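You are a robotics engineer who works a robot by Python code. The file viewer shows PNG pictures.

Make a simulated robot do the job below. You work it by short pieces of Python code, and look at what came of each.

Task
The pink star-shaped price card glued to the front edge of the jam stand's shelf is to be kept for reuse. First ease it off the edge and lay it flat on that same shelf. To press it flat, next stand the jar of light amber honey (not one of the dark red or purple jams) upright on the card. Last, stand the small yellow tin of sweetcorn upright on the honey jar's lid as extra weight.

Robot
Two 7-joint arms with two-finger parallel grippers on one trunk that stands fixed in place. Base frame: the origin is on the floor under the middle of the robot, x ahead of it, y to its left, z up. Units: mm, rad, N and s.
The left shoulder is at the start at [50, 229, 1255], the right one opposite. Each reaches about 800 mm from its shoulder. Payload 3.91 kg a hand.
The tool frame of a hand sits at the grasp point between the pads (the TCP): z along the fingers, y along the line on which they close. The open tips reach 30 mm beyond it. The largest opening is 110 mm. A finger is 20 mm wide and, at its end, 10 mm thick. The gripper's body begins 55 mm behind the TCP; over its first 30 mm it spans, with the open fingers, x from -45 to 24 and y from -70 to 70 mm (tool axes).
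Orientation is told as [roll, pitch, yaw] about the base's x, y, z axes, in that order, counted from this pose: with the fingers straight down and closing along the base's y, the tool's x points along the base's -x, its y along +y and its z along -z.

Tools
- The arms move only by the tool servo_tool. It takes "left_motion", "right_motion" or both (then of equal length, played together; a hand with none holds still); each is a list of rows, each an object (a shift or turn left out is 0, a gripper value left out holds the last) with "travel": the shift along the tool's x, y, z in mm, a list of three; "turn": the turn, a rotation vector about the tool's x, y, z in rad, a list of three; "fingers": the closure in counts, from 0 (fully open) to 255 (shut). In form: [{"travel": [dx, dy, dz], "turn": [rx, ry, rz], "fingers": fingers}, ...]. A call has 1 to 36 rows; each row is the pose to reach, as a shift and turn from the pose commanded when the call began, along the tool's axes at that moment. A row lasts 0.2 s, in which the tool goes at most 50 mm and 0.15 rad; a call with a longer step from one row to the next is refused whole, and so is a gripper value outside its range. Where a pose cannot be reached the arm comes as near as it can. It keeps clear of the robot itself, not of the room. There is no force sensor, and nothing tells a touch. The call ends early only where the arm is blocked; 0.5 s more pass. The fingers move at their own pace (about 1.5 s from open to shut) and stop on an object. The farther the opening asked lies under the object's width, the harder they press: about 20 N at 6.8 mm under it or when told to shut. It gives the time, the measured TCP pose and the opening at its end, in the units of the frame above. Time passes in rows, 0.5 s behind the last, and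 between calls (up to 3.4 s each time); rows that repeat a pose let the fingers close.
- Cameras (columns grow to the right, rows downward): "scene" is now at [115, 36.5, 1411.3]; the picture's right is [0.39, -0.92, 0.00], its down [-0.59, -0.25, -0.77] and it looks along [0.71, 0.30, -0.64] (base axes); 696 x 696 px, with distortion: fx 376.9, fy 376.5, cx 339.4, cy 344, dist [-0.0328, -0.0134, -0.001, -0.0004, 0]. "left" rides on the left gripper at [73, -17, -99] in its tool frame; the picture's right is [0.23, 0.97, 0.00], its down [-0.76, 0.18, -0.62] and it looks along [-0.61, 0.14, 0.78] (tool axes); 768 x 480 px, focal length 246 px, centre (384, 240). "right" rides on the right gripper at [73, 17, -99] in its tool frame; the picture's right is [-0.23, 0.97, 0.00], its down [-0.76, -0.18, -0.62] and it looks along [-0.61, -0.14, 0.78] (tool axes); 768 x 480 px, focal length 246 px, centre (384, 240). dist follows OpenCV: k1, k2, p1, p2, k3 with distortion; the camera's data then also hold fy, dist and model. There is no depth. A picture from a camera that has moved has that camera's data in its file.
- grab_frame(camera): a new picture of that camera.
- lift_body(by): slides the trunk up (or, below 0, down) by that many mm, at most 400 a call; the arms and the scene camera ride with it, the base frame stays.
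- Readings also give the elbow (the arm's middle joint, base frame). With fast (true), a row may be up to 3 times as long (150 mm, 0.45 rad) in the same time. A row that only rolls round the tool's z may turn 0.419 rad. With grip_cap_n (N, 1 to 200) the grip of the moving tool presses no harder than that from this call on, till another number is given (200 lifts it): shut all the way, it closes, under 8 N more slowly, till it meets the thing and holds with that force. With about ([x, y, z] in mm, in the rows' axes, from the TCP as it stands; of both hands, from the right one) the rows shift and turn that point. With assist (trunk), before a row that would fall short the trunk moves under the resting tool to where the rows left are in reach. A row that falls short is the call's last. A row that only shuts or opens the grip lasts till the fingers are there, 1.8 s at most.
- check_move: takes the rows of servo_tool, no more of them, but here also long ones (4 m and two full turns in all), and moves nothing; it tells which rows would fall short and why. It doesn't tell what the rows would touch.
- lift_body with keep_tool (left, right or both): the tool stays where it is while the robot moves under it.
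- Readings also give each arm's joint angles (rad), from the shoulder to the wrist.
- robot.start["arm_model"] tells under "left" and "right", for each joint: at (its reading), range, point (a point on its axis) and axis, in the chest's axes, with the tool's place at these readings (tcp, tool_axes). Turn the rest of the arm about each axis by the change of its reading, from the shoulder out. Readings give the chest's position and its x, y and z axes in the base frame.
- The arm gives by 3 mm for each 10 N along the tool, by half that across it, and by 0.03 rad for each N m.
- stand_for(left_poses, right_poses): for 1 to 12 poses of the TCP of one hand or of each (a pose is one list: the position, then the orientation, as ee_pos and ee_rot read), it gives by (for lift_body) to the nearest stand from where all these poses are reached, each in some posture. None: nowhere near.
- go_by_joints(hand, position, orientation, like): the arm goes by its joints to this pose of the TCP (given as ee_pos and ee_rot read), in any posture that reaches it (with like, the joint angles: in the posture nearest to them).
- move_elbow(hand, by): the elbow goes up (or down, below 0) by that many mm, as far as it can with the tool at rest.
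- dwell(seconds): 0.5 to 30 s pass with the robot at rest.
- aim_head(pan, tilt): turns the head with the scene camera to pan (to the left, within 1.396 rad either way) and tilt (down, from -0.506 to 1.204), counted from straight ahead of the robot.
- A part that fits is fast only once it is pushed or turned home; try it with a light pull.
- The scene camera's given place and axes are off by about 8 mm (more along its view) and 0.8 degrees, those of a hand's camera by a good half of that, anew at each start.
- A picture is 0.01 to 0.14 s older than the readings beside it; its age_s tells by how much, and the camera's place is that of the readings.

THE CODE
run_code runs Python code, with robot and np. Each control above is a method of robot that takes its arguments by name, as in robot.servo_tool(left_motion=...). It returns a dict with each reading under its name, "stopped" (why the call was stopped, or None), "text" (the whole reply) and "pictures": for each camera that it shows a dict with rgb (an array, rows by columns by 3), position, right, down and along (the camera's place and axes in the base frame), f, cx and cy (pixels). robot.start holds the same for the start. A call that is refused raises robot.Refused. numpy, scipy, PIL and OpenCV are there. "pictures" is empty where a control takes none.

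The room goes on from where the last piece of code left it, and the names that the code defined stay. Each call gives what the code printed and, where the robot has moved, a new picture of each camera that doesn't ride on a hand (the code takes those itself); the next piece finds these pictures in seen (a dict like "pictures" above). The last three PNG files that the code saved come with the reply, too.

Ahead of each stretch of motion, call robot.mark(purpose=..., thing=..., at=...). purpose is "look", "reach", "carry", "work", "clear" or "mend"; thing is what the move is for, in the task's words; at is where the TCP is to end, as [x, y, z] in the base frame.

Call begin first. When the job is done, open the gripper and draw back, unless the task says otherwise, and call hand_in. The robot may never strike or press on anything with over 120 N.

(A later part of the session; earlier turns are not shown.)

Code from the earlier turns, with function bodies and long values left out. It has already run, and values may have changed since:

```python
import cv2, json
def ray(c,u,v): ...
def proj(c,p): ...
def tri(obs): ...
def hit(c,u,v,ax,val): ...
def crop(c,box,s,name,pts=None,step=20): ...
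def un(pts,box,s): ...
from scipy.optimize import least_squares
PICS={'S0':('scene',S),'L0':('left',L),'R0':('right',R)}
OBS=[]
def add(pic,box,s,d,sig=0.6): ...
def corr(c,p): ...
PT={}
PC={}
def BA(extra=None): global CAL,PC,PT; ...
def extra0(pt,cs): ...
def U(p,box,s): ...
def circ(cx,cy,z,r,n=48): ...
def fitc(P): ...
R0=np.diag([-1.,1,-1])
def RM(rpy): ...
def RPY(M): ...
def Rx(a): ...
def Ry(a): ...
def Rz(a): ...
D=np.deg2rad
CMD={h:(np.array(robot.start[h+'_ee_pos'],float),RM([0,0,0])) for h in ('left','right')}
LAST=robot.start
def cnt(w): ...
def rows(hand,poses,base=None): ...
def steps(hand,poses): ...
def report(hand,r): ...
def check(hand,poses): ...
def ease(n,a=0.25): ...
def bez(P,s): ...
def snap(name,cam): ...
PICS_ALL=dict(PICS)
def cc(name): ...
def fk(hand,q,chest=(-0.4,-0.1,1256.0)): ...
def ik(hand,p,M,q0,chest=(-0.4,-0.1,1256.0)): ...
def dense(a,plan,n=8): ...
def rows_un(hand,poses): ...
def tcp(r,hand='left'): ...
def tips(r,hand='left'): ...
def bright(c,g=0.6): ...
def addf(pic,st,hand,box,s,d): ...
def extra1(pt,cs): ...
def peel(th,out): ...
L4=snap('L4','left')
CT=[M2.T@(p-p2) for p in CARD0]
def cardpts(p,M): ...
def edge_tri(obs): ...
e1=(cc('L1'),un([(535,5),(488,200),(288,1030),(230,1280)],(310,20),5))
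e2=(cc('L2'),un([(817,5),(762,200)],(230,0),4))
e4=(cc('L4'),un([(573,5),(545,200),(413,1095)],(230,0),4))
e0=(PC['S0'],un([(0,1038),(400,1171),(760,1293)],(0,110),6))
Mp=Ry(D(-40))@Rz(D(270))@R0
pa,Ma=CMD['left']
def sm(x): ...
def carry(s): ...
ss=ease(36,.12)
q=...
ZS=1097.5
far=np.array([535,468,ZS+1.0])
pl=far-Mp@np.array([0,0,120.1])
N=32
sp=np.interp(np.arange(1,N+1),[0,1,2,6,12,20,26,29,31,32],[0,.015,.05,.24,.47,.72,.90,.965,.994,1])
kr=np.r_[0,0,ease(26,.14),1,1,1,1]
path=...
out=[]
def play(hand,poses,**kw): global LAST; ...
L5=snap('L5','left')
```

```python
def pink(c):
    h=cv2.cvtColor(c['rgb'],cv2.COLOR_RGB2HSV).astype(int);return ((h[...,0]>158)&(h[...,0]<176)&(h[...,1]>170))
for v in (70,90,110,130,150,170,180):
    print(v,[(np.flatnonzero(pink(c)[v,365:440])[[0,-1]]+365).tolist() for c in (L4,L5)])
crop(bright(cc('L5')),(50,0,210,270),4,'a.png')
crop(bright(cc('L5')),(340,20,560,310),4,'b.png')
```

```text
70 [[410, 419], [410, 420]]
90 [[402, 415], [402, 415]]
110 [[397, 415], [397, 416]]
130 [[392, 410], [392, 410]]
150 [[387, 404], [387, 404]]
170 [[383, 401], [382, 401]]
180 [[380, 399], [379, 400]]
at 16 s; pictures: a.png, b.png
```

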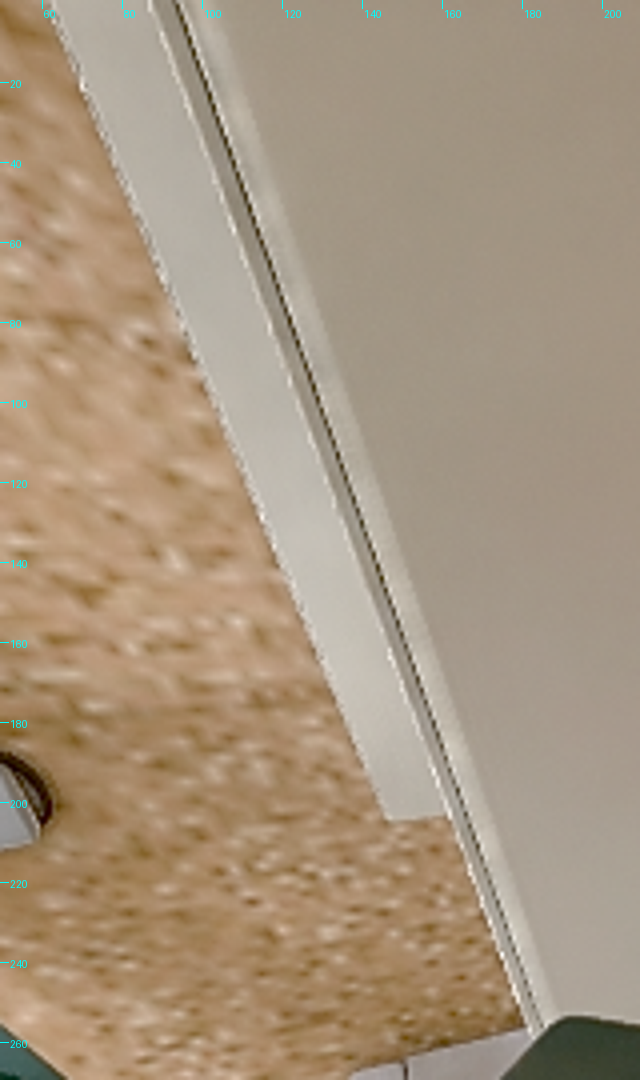

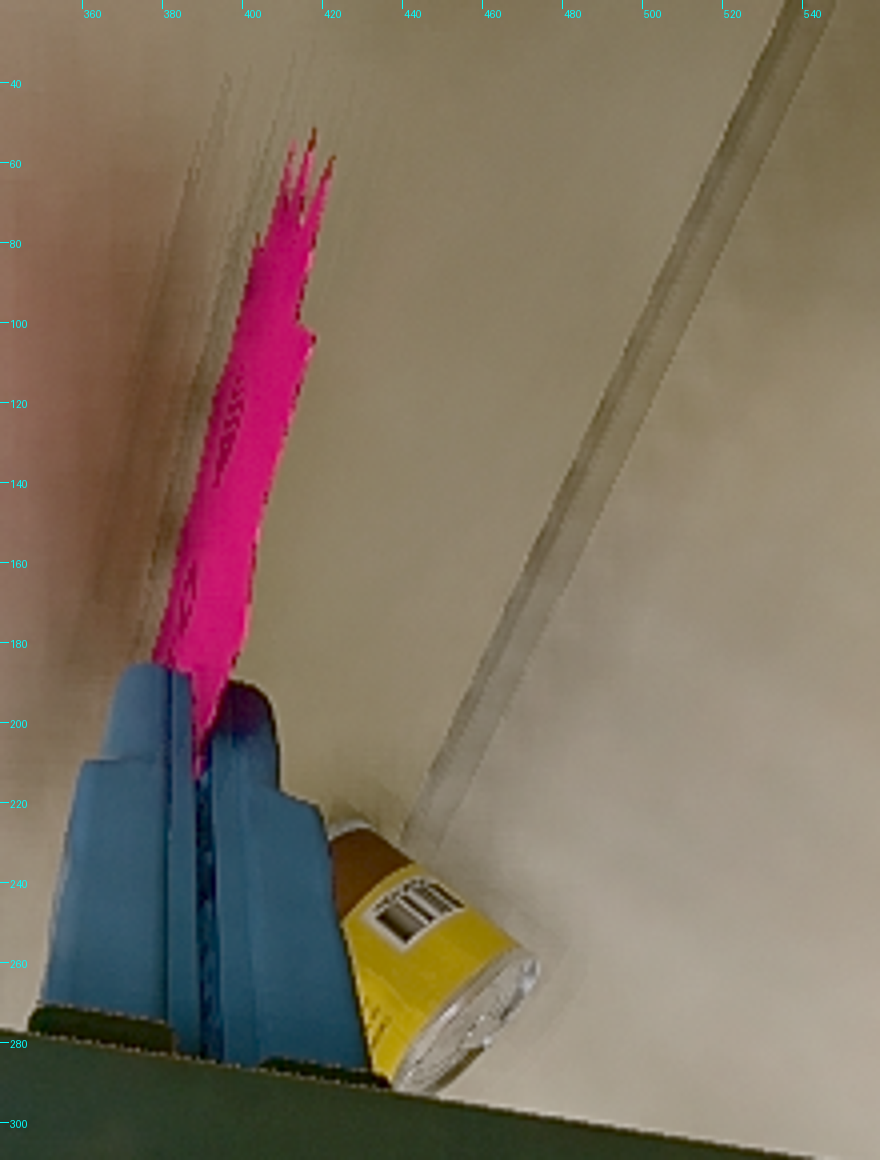

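```python
zt=Mp[:,2]; nn=np.array([-np.sin(D(50)),0,-np.cos(D(50))])
W=32
def from_tip(x,h): return np.array([x,468,ZS+h])-nn*W/2-zt*30
T0=pl+nn*W/2+zt*30; print(T0)
Tp=np.array([[T0[0],T0[2]-ZS],[445,42.3],[430,25.5],[420,13.5],[413,11],[403,11]])
sl=np.r_[0,np.cumsum(np.linalg.norm(np.diff(Tp,axis=0),axis=1))];sl/=sl[-1]
path=[(pl,Mp,W)]+[(from_tip(np.interp(s,sl,Tp[:,0]),np.interp(s,sl,Tp[:,1])),Mp,W) for s in ease(11,.2)]
r=check('left',path)
if 'every row' in r['text']:
    robot.mark(purpose='carry',thing='pink star-shaped price card',at=path[-1][0].round(1).tolist())
    play('left',path)
    L6=snap('L6','left');S6=snap('S6','scene');R6=snap('R6','right');ST6=LAST
    crop(bright(cc('L6')),(0,0,768,480),2,'a.png',step=50)
    crop(bright(cc('S6')),(60,200,280,380),6,'b.png',step=10)
    crop(bright(cc('R6')),(568,80,768,260),6,'c.png',step=10)
```

```text
[ 464.828  468.    1157.236]
steps [9.316 0.   ] 12
every row is in reach
t 19.1 stopped None pos [396.3, 467.7, 1141.3] rot [0.702, 0.002, -1.57] w 32.0
  err [ 0.3 -0.3 -0.5] [ 0.002 -0.004  0.001] q [0.112, 2.405, -0.651, 2.142, -0.845, 0.143, 1.475] elbow [39.8, 444.4, 1476.7] chest [0.5, -0.5, 1254.7]
at 19 s; pictures: scene, a.png, b.png, c.png
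```

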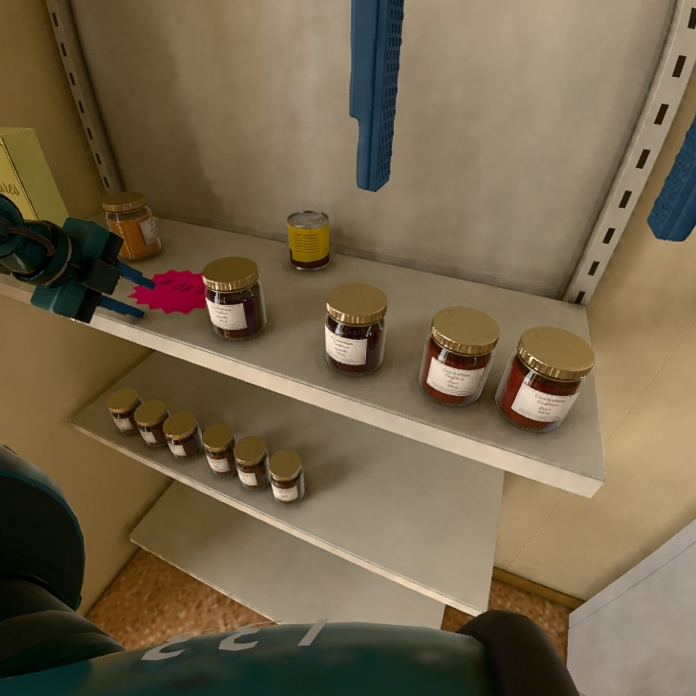

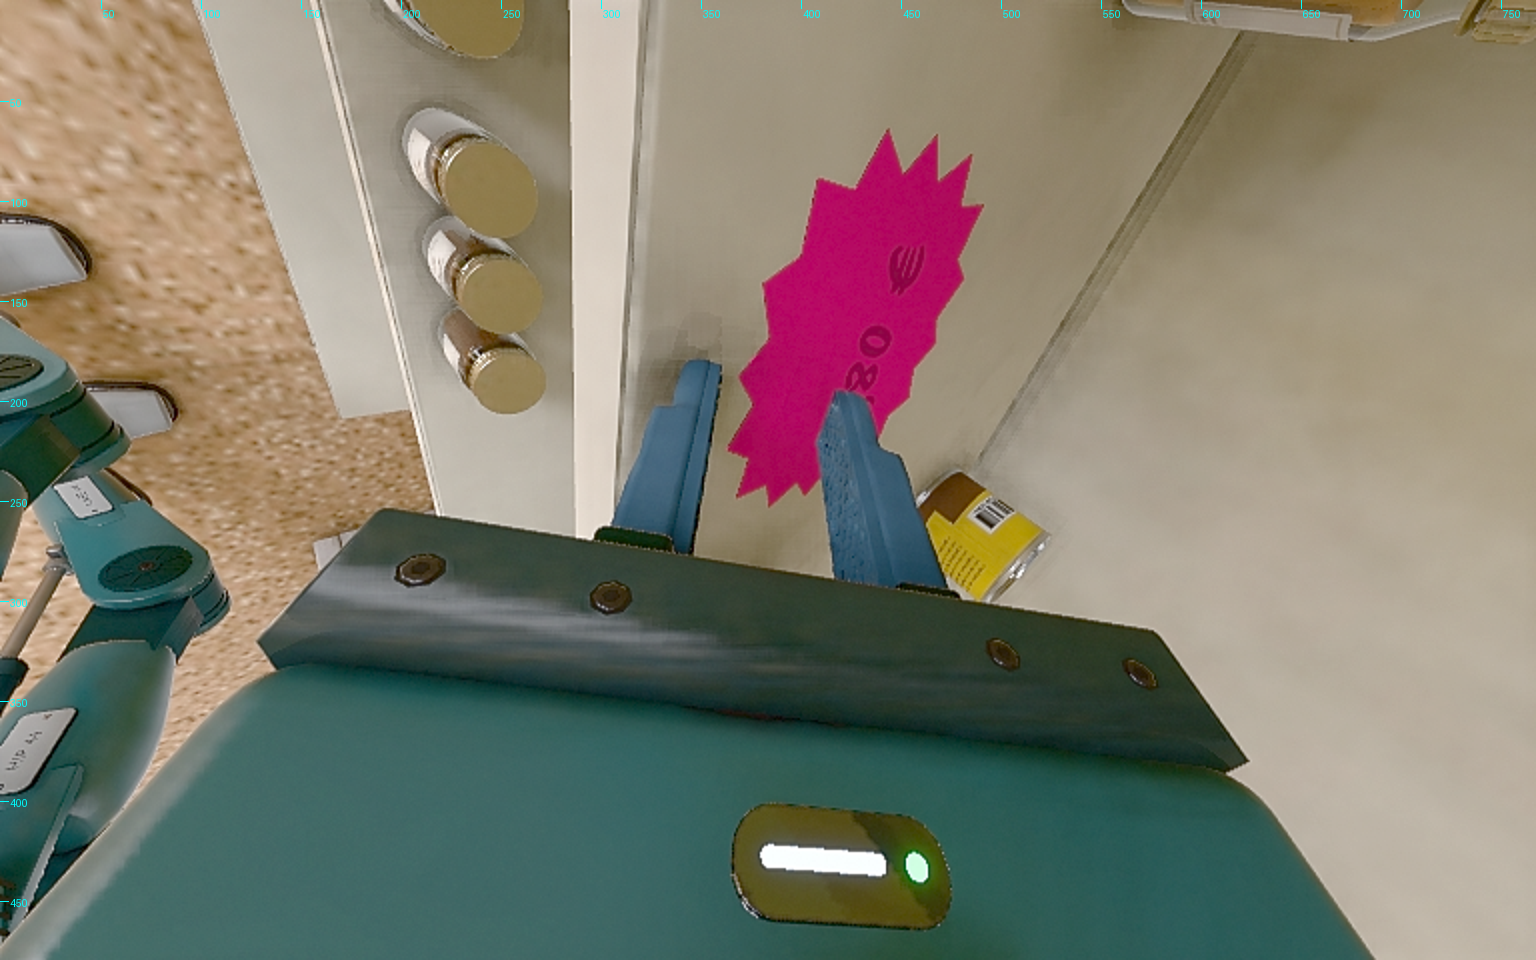

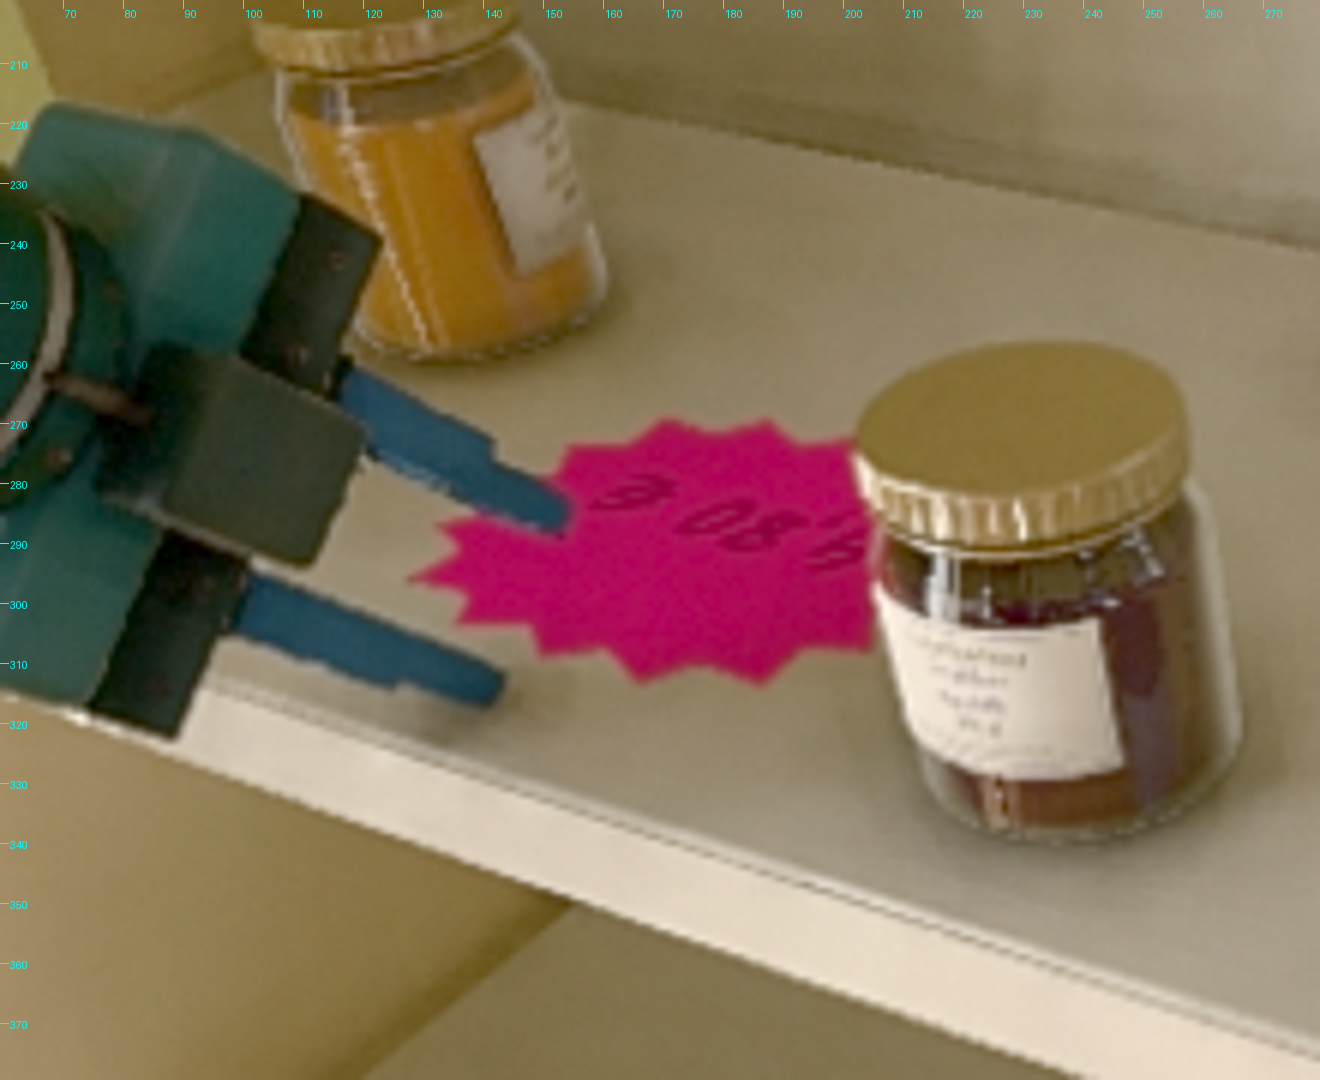

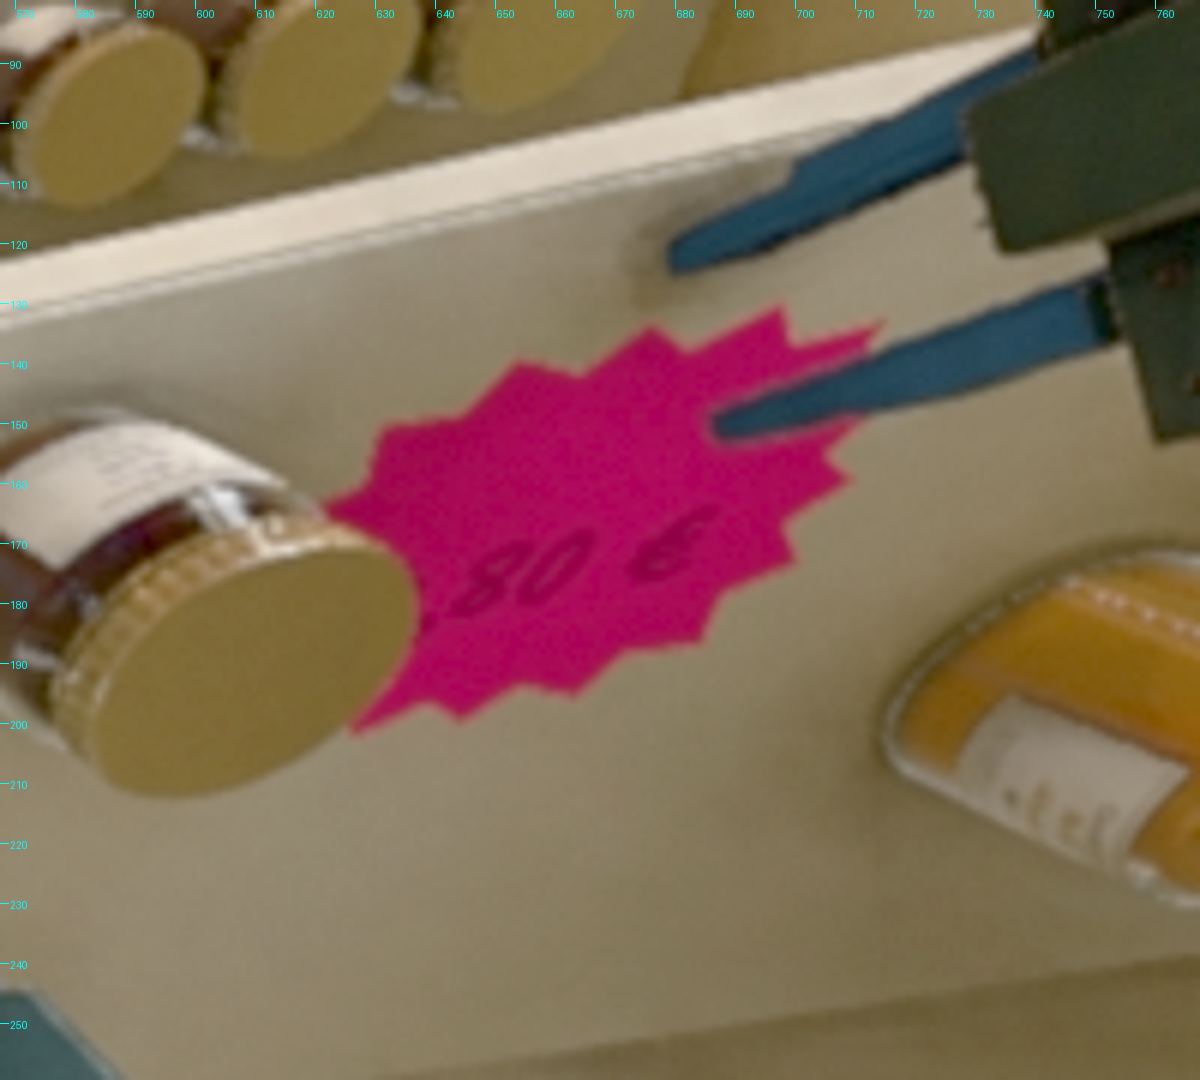

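```python
flat=[np.array([535-(120.1-c[2]),467+c[0],ZS+.5]) for c in CT]
def assign(pic,box,s,pts,sig=.6):
    c=cc(pic);pr=np.array([proj(c,p) for p in flat])
    for u,v in un(pts,box,s):
        d=np.linalg.norm(pr-[u,v],axis=1);i=int(d.argmin());OBS.append((pic,f'f{i}',u,v,sig));print(pic,i,d[i].round(1),end='; ')
    print()
assign('L6',(0,0),2,[(740,378),(763,283),(817,179),(889,128),(938,134),(973,154),(984,205),(963,278),(936,342),(728,449),(736,497),(770,507),(805,496)])
assign('S6',(60,200),6,[(436,526),(406,578),(455,625),(538,659),(641,686),(762,688),(872,651),(567,445),(665,417),(770,420)])
assign('R6',(568,80),6,[(783,304),(887,320),(652,325),(520,360),(383,428),(853,480),(797,562),(702,643),(575,698),(459,722),(349,737)],.8)
PICS.update({k:PICS_ALL[k] for k in ('L6','S6','R6','L5')})
# tin label corner / barcode corners seen from L5 and L6
crop(bright(cc('L6')),(440,220,540,310),10,'a.png',step=10)
crop(bright(cc('L5')),(400,210,500,300),10,'b.png',step=10)
crop(bright(cc('L6')),(540,0,768,60),6,'c.png',step=10)
```

```text
L6 15 8.0; L6 14 6.2; L6 13 6.0; L6 12 5.3; L6 11 6.2; L6 10 5.6; L6 9 3.3; L6 8 2.3; L6 7 2.8; L6 0 6.2; L6 1 3.1; L6 2 5.0; L6 3 3.1; 
S6 12 1.6; S6 13 2.1; S6 14 2.4; S6 15 2.6; S6 0 2.5; S6 1 1.3; S6 2 3.6; S6 10 1.8; S6 9 1.6; S6 8 1.3; 
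R6 14 2.5; R6 13 2.0; R6 15 3.4; R6 0 2.9; R6 1 2.0; R6 11 2.2; R6 10 2.0; R6 9 2.1; R6 8 1.4; R6 7 1.3; R6 6 1.5;
at 19 s; pictures: a.png, b.png, c.png
```

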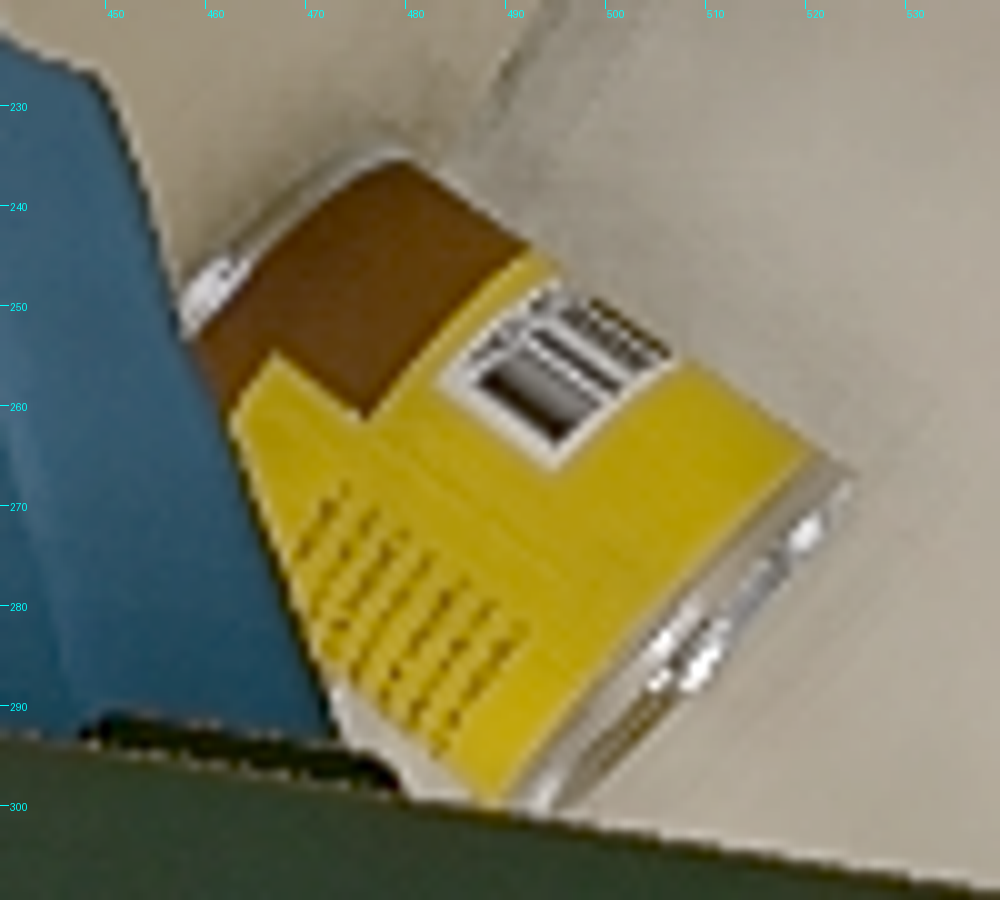

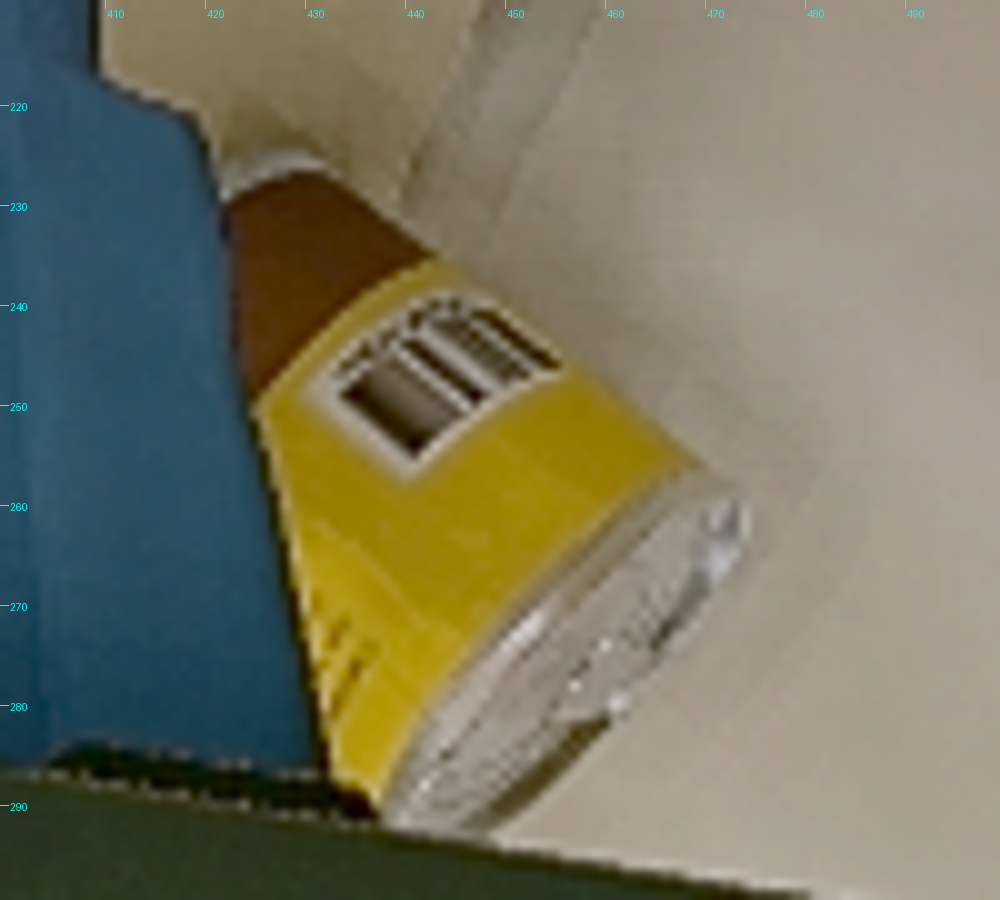

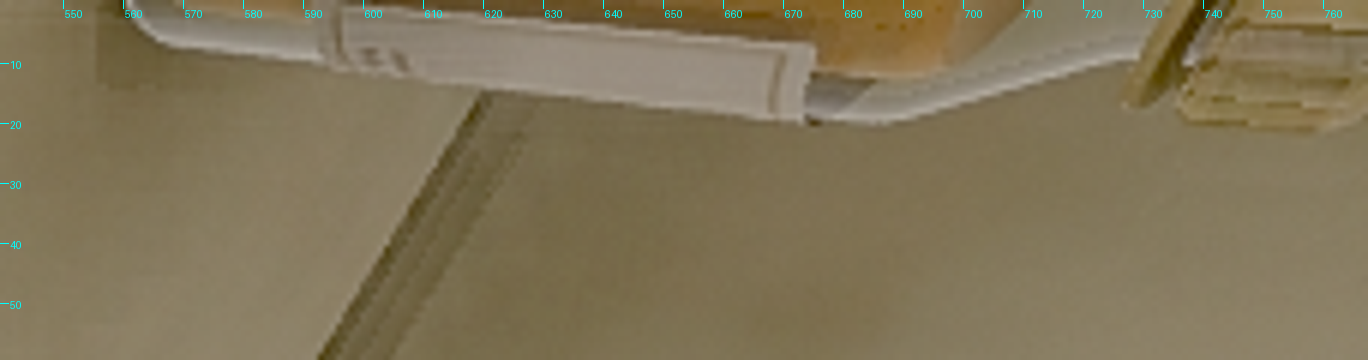

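```python
add('L6',(440,220),10,dict(tnA=(274,350),tnB=(367,421),bcA=(435,378),bcB=(553,475)))
add('L5',(400,210),10,dict(bcA=(300,393),bcB=(410,483)))
add('S0',(270,180),5,dict(tnA=(112,396),tnB=(108,346)))
add('L0',(320,130),6,dict(tnA=(240,867)),1.0)
add('L6',(540,0),6,dict(ht=(816,44)))
add('L6',(0,0),2,dict(m6=(507,381),m5=(500,295),m4=(490,191)),1.0)
add('L5',(50,0),4,dict(s3R=(386,822)),.8)
add('L6',(0,0),2,dict(s3R=(341,417)),.8)
def extra2(pt,cs):
    fz=[pt[k][2] for k in pt if k[0]=='f']
    return extra1(pt,cs)+[(z-np.mean(fz))/.7 for z in fz]+[(np.mean(fz)-1-pt['cTR'][2])/1.0]
BA(extra2)
F=np.array([PT[k] for k in PT if k[0]=='f']);print(F[:,2].round(1))
ks=[int(k[1:]) for k in PT if k[0]=='f']
A=np.array([flat[i][:2] for i in ks]);B=F[:,:2]
s=least_squares(lambda x:((A-[475,467])@Rz(x[2])[:2,:2].T+x[:2]-B).ravel(),[475,467,0]);print('card centre',s.x,np.abs(s.fun).max())
for n in ['ht','hb','tnA','tnB','bcA','bcB','j1','cTR','bxB','bxT']: print(n,PT[n].round(1))
ZS=F[:,2].mean()-1;print(ZS)
Sc,Lc,Rc=PC['S0'],PC['L0'],PC['R0']
print('wall',[hit(Sc,*U(p,(90,180),5),2,ZS) for p in [(320,185),(600,238),(950,312)]],[hit(PC['L5'],*U(p,(340,20),4),2,ZS) for p in [(783,3),(405,830)]],[hit(PC['L5'],*U(p,(340,20),4),2,ZS) for p in [(835,3),(447,850)]])
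for z in (1190,1195,1200):
    print('honey',z,fitc([hit(Sc,*U(p,(0,110),6),2,z) for p in [(616,556),(650,520),(720,496),(780,491),(850,502),(870,520),(840,546),(760,566),(680,571),(635,568)]])[0])
print('honey base',fitc([hit(Sc,*U(p,(0,110),6),2,ZS+2) for p in [(722,880),(770,899),(830,900),(900,882),(955,850),(968,822)]]+[hit(Rc,*U(p,(528,60),5),2,ZS+2) for p in [(940,720),(965,665),(1040,600),(1120,562),(1180,558)]]))
tt=[(Sc,*U(p,(270,180),5)) for p in [(86,198),(115,167),(190,151),(260,163),(294,192),(265,222),(190,238),(115,228)]]+[(PC['L5'],*U(p,(400,210),10)) for p in [(752,515),(735,490),(630,560),(520,650),(410,800),(620,715),(720,590)]]
def fit3(obs,x0):
    def f(x):
        r=[]
        C=circ(*x,n=360)
        cache={}
        for c,u,v in obs:
            if id(c) not in cache: cache[id(c)]=np.array([proj(c,p) for p in C])
            Q=cache[id(c)];a=Q;b=np.roll(Q,-1,0);t=np.clip(np.sum(([u,v]-a)*(b-a),1)/np.sum((b-a)**2,1),0,1)
            r.append(np.linalg.norm(a+(b-a)*t[:,None]-[u,v],axis=1).min())
        return r
    s=least_squares(f,x0,diff_step=1e-4);return s.x.round(1),np.round(s.fun,1)
print('tin top',fit3(tt,[648,320,1175,33]))
```

```text
rms 0.41 bad []
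scene [ 2.2  1.3 -4.4] [-0.    0.   -0.01]
left [-0.2  1.2 -0.7] [-0.001 -0.    -0.001]
right [ 1.6 -0.8 -6.2] [0.001 0.005 0.002]
[1100.3 1099.9 1100.2 1099.9 1099.9 1100.2 1100.2 1099.8 1099.9 1099.9 1099.7 1100. ]
card centre [478.392 466.729   0.006] 2.99288495498746
ht [ 541.4  588.2 1165.8]
hb [ 547.7  597.5 1119.2]
tnA [ 616.3  336.9 1115.5]
tnB [ 616.3  337.5 1132.3]
bcA [ 628.1  341.6 1133.9]
bcB [ 629.3  340.5 1153.4]
j1 [ 439.6  322.3 1185.5]
cTR [ 376.7 -124.4 1098.1]
bxB [ 435.7  678.6 1098.8]
bxT [ 436.1  678.4 1317.2]
1099.0002267412494
wall [array([ 695.3,  732.5, 1099. ]), array([ 697. ,  579.1, 1099. ]), array([ 693.9,  409. , 1099. ])] [array([ 699.7,  591. , 1099. ]), array([ 702.7,  331.5, 1099. ])] [array([ 727.1,  596.9, 1099. ]), array([ 750.1,  306. , 1099. ])]
honey 1190 [572.3 646.4  35.6]
honey 1195 [562.  632.7  34.8]
honey 1200 [551.7 618.9  34. ]
honey base (array([554.1, 626.5,  36.5]), array([-0.7, -0.2,  1.6,  1.2,  0.9,  1.1, -1. , -2.7, -0.9,  0.8,  0. ]))
tin top (array([ 643.1,  318. , 1180.7,   35.5]), array([0.7, 1.2, 0.6, 1.3, 0.9, 0.8, 1.5, 1.4, 1.3, 0.7, 1.5, 0.4, 0.8, 0.2, 0.9]))
at 19 s; pictures: none, as the robot has not moved
```

```python
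ZS=1098.5
def MH(head,tilt,roll=180): return Rz(D(head))@Ry(-D(tilt))@Rz(D(roll))@R0
Mh=MH(45,40); HON=np.array([555,625.])
gh=np.r_[HON,1155]-12*Mh[:,2]; preh=gh-62*Mh[:,2]
pa,Ma=CMD['left']
N=18;ss=ease(N,.2)
path=[]
for i,s in enumerate(ss):
    k=np.r_[0,ease(N-2,.15),1][i]
    path.append((bez([pa,pa+[0,0,90],preh-45*Mh[:,2],preh],s),MH(45*k,40,270-90*k),32+(98-32)*sm((s-.15)/.6)))
def hullpts(p,M,w):
    P=[[x,sy*y,z] for sy in(-1,1) for x in(-10,10) for y,z in[(w/2,30),(w/2+10,30),(w/2+16,10),(w/2+18,-55)]]
    P+=[[x,y,z] for x in(-45,24) for y in(-70,-35,0,35,70) for z in(-55,-85,-120)]
    P+=[[73+a,-17+b,-99+c] for a in(-25,30) for b in(-25,25) for c in(-35,20)]
    P+=[[50*np.cos(a),50*np.sin(a),z] for a in np.arange(8)*np.pi/4 for z in(-140,-190,-230)]
    return p+np.array(P)@M.T
def dbox(P,lo,hi): return np.linalg.norm(np.maximum(np.maximum(np.array(lo)-P,P-np.array(hi)),0),axis=1).min()
def dcyl(P,c,r,zt): return np.hypot(np.maximum(np.hypot(P[:,0]-c[0],P[:,1]-c[1])-r,0),np.maximum(P[:,2]-zt,0)).min()
def clear(path,extra={}):
    o={}
    for q in path:
        P=hullpts(*q)
        d=dict(shelf=dbox(P,[376,-125,1068],[700,865,ZS]),box=dbox(P,[435,678,1098],[489,860,1318]),wall=698-P[:,0].max(),jam=dcyl(P,(440,322),37,1186),jam2=dcyl(P,(440,165),37,1186))
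        for k,v in extra.items(): d[k]=dcyl(P,*v)
        for k in d: o.setdefault(k,[]).append(round(d[k]))
    for k in o: print(k,min(o[k]),o[k])
clear(path+[(gh,Mh,98)],{'honey':(HON,37,1199)})
check('left',path+[(gh+(preh-gh)/2,Mh,98),(gh,Mh,98)]);
```

```text
shelf 6 [6, 14, 25, 39, 51, 60, 67, 72, 76, 80, 83, 85, 88, 88, 88, 87, 85, 84, 36]
box 19 [136, 135, 134, 129, 122, 114, 105, 94, 79, 65, 56, 52, 50, 44, 34, 30, 28, 28, 19]
wall 88 [263, 262, 260, 256, 248, 236, 222, 207, 191, 175, 160, 147, 137, 128, 122, 118, 116, 116, 88]
jam 80 [80, 82, 85, 89, 95, 101, 107, 114, 121, 128, 133, 139, 144, 146, 147, 145, 144, 144, 156]
jam2 227 [227, 227, 227, 228, 231, 235, 241, 247, 254, 262, 267, 272, 275, 277, 279, 279, 280, 280, 300]
honey 12 [153, 152, 150, 144, 135, 123, 110, 97, 83, 71, 60, 50, 38, 28, 21, 18, 17, 16, 12]
steps [31.    0.08] 20
every row is in reach
at 19 s; pictures: scene
```

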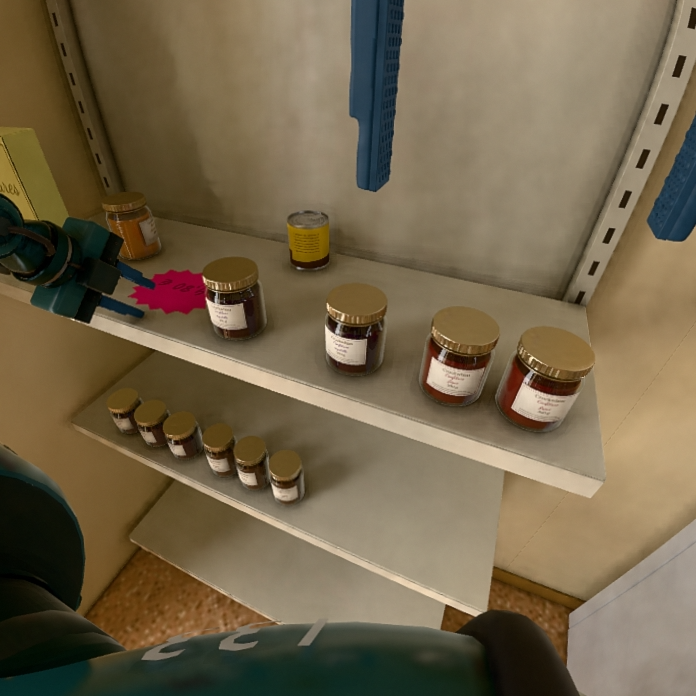

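```python
N=15;ss=ease(N,.2);kk=np.r_[0,ease(N-2,.15),1]
path=[(bez([pa,pa+[0,0,90],preh-45*Mh[:,2],preh],s),MH(45*k,40,270-90*k),32+(98-32)*sm((s-.15)/.6)) for s,k in zip(ss,kk)]
robot.mark(purpose='reach',thing='jar of light amber honey',at=gh.round(1).tolist())
play('left',path)
L7=snap('L7','left');S7=snap('S7','scene');R7=snap('R7','right');ST7=LAST
crop(bright(cc('L7'),.8),(0,0,768,480),2,'a.png',circ(*HON,1198,34)+circ(*HON,ZS,36),step=50)
```

```text
t 22.6 stopped None pos [521.0, 587.8, 1226.2] rot [0.044, 0.719, -2.334] w 97.3
  err [-0.4 -3.6 14.5] [-0.008 -0.038 -0.006] q [-0.37, 2.328, -0.045, 1.445, -1.368, 0.733, 1.009] elbow [145.2, 454.4, 1447.2] chest [-1.6, -2.4, 1254.8]
at 23 s; pictures: scene, a.png
```

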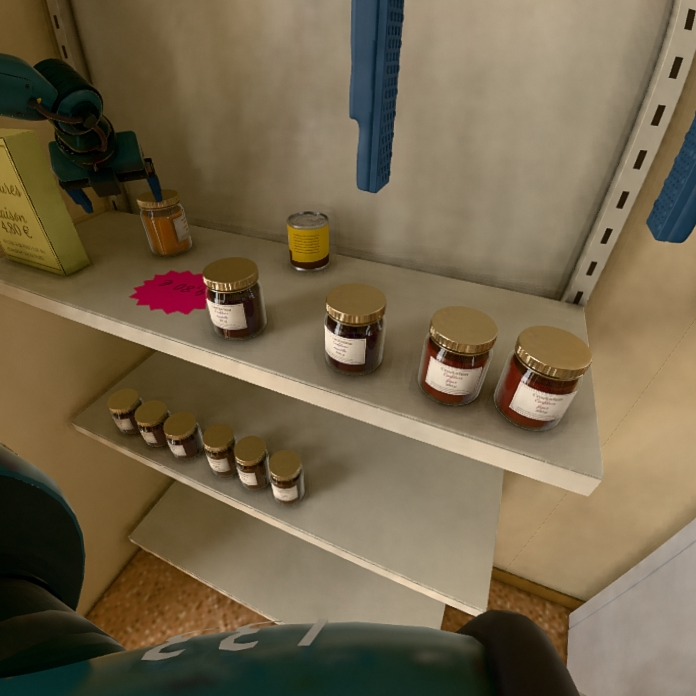

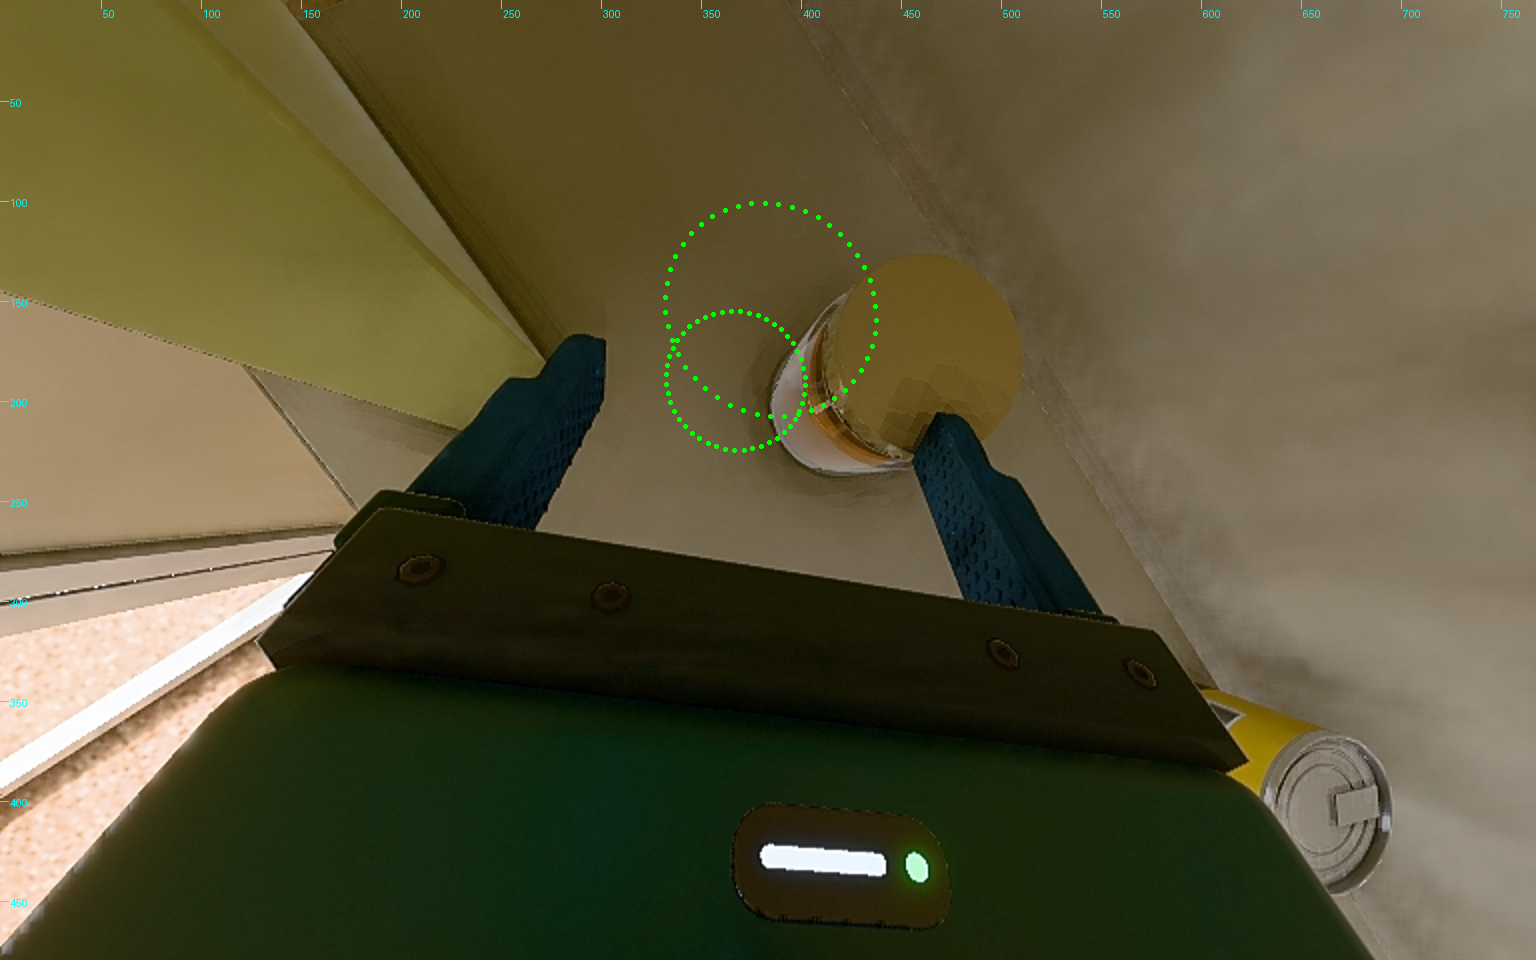

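```python
print(LAST['text'])
lid=[(cc('L7'),*U(p,(0,0),2)) for p in [(925,254),(870,272),(840,315),(836,365),(860,420),(1000,420),(1022,360),(1008,300),(975,267)]]
for z in (1195,1199): print(z,fitc([hit(c,u,v,2,z) for c,u,v in lid]))
print('tips',np.round(tips(LAST),1))
crop(bright(cc('S7')),(60,150,230,320),7,'a.png',step=10)
crop(bright(cc('L7')),(370,110,530,260),7,'b.png',step=10)
crop(bright(cc('R7')),(608,130,768,290),7,'c.png',step=10)
```

```text
time_s: 22.6
left_ee_pos: [521.0, 587.8, 1226.2]
left_ee_rot: [0.044, 0.719, -2.334]
left_width: 97.3
left_joint angles: [-0.37, 2.328, -0.045, 1.445, -1.368, 0.733, 1.009]
left_elbow: [145.2, 454.4, 1447.2]
right_ee_pos: [283.8, 27.3, 1389.5]
right_ee_rot: [0.003, -0.002, -0.001]
right_width: 110.1
right_joint angles: [2.297, 0.124, -1.302, 1.48, -0.836, 1.913, -1.548]
right_elbow: [278.4, -249.2, 1463.7]
left joints allow a turn about the tool's z of: [4.014, -2.094]
trunk travel left (down, up): [-475.0, 28.0]
chest position: [-1.6, -2.4, 1254.8]
chest axes: [[1.0, 0.0, 0.0025], [0.0, 1.0, 0.0021], [-0.0025, -0.0021, 1.0]]
head pan, tilt: [0.403, 0.695]
1195 (array([594.4, 584.8,  34.8]), array([-0.6, -0.4, -0.1,  0.1,  0.7, -0.8, -0.2,  0.9,  0.4]))
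1199 (array([591.9, 585. ,  33.9]), array([-0.6, -0.4, -0.1,  0.1,  0.6, -0.8, -0.2,  0.9,  0.5]))
tips [[ 496.2  630.3 1195.5]
 [ 506.7  641.2 1208.6]
 [ 564.5  561.1 1198.7]
 [ 574.9  572.  1211.8]]
at 23 s; pictures: a.png, b.png, c.png
```

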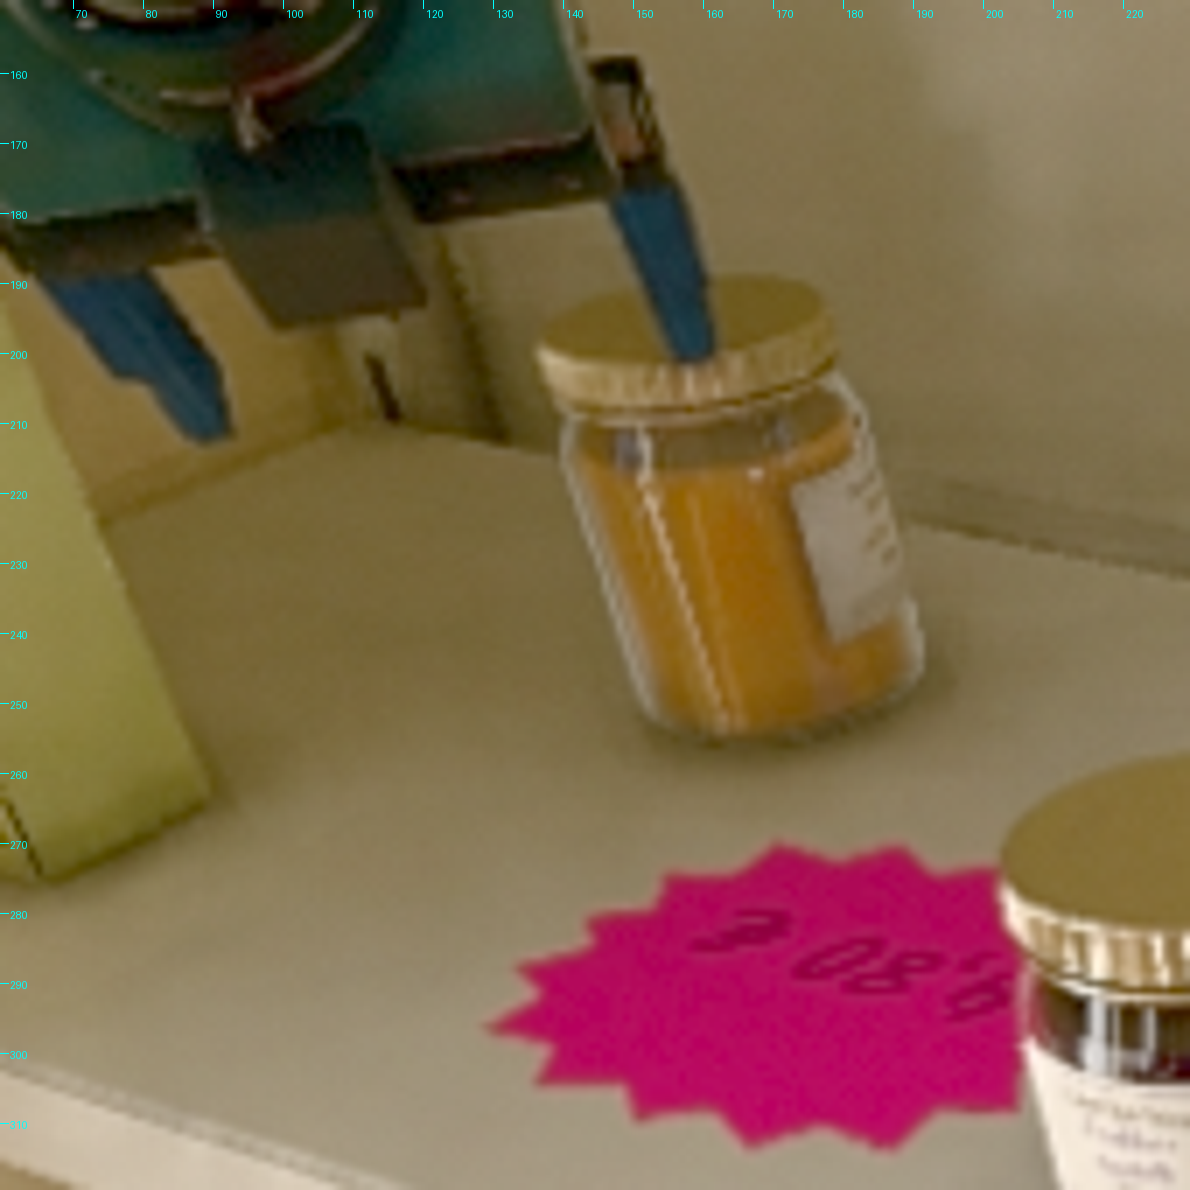

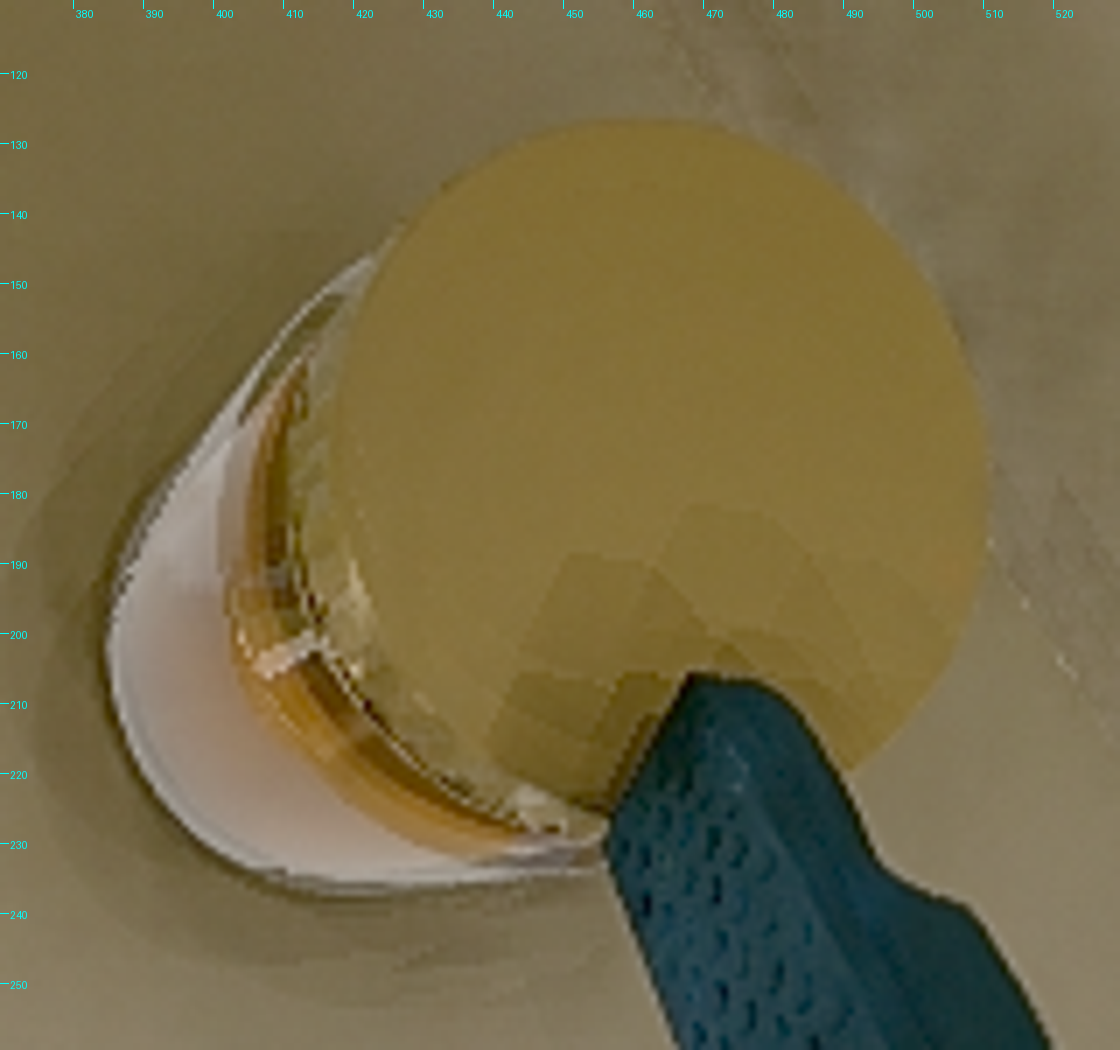

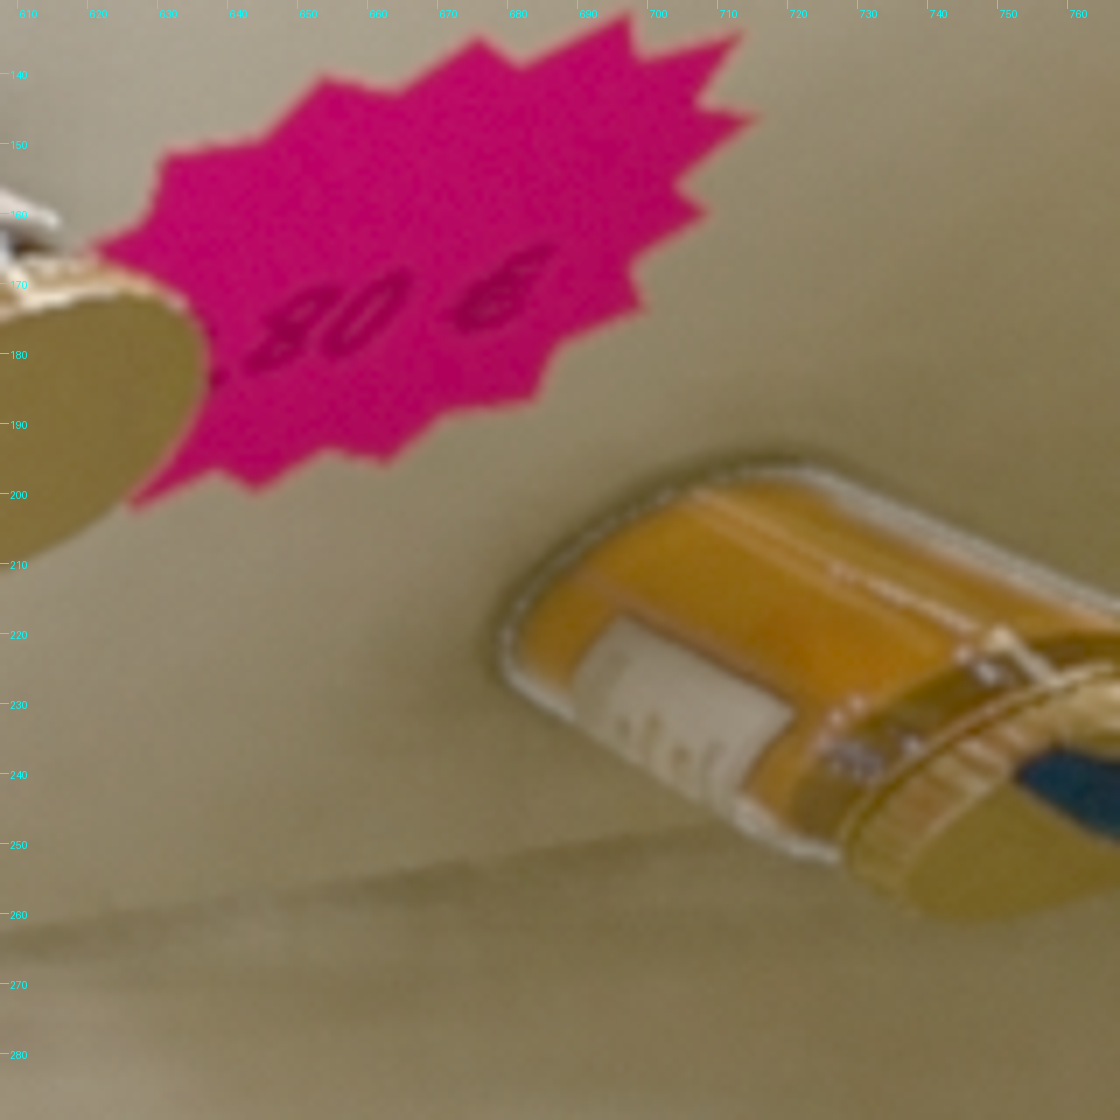

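```python
HON=np.array([592,585.]); gh=np.r_[HON,1155]-12*Mh[:,2]; pre2=gh-97*Mh[:,2]
pa,Ma=CMD['left']; up=pa+[-1,-2,29]
path=[(pa+(up-pa)*s,Mh,98) for s in (.2,.55,.88)]+[(up+(pre2-up)*s+[0,0,4*np.sin(np.pi*s)],Mh,98) for s in (.06,.25,.5,.75,.93,1)]
print(pre2); clear(path+[(gh,Mh,98)])
robot.mark(purpose='mend',thing='jar of light amber honey',at=pre2.round(1).tolist())
play('left',path)
L8=snap('L8','left');S8=snap('S8','scene');R8=snap('R8','right');ST8=LAST
crop(bright(cc('L8'),.8),(0,0,768,480),2,'a.png',circ(*HON,1199,34)+circ(*HON,ZS,36),step=50)
crop(bright(cc('L8')),(300,60,460,240),6,'b.png',step=10)
```

```text
[ 542.457  535.457 1238.499]
shelf 36 [90, 100, 109, 113, 115, 116, 114, 112, 111, 36]
box 28 [28, 28, 29, 33, 44, 58, 73, 83, 87, 71]
wall 51 [116, 116, 117, 116, 111, 106, 100, 96, 95, 51]
jam 132 [147, 153, 158, 158, 153, 147, 139, 134, 132, 143]
jam2 245 [281, 284, 287, 286, 278, 268, 256, 248, 245, 268]
t 24.7 stopped None pos [542.5, 535.8, 1238.8] rot [-0.005, 0.696, -2.356] w 97.2
  err [0.  0.3 0.3] [0.001 0.004 0.003] q [-0.445, 2.351, 0.169, 1.466, -1.456, 0.918, 1.124] elbow [162.8, 445.6, 1445.8] chest [-0.4, -0.4, 1255.2]
at 25 s; pictures: scene, a.png, b.png
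```

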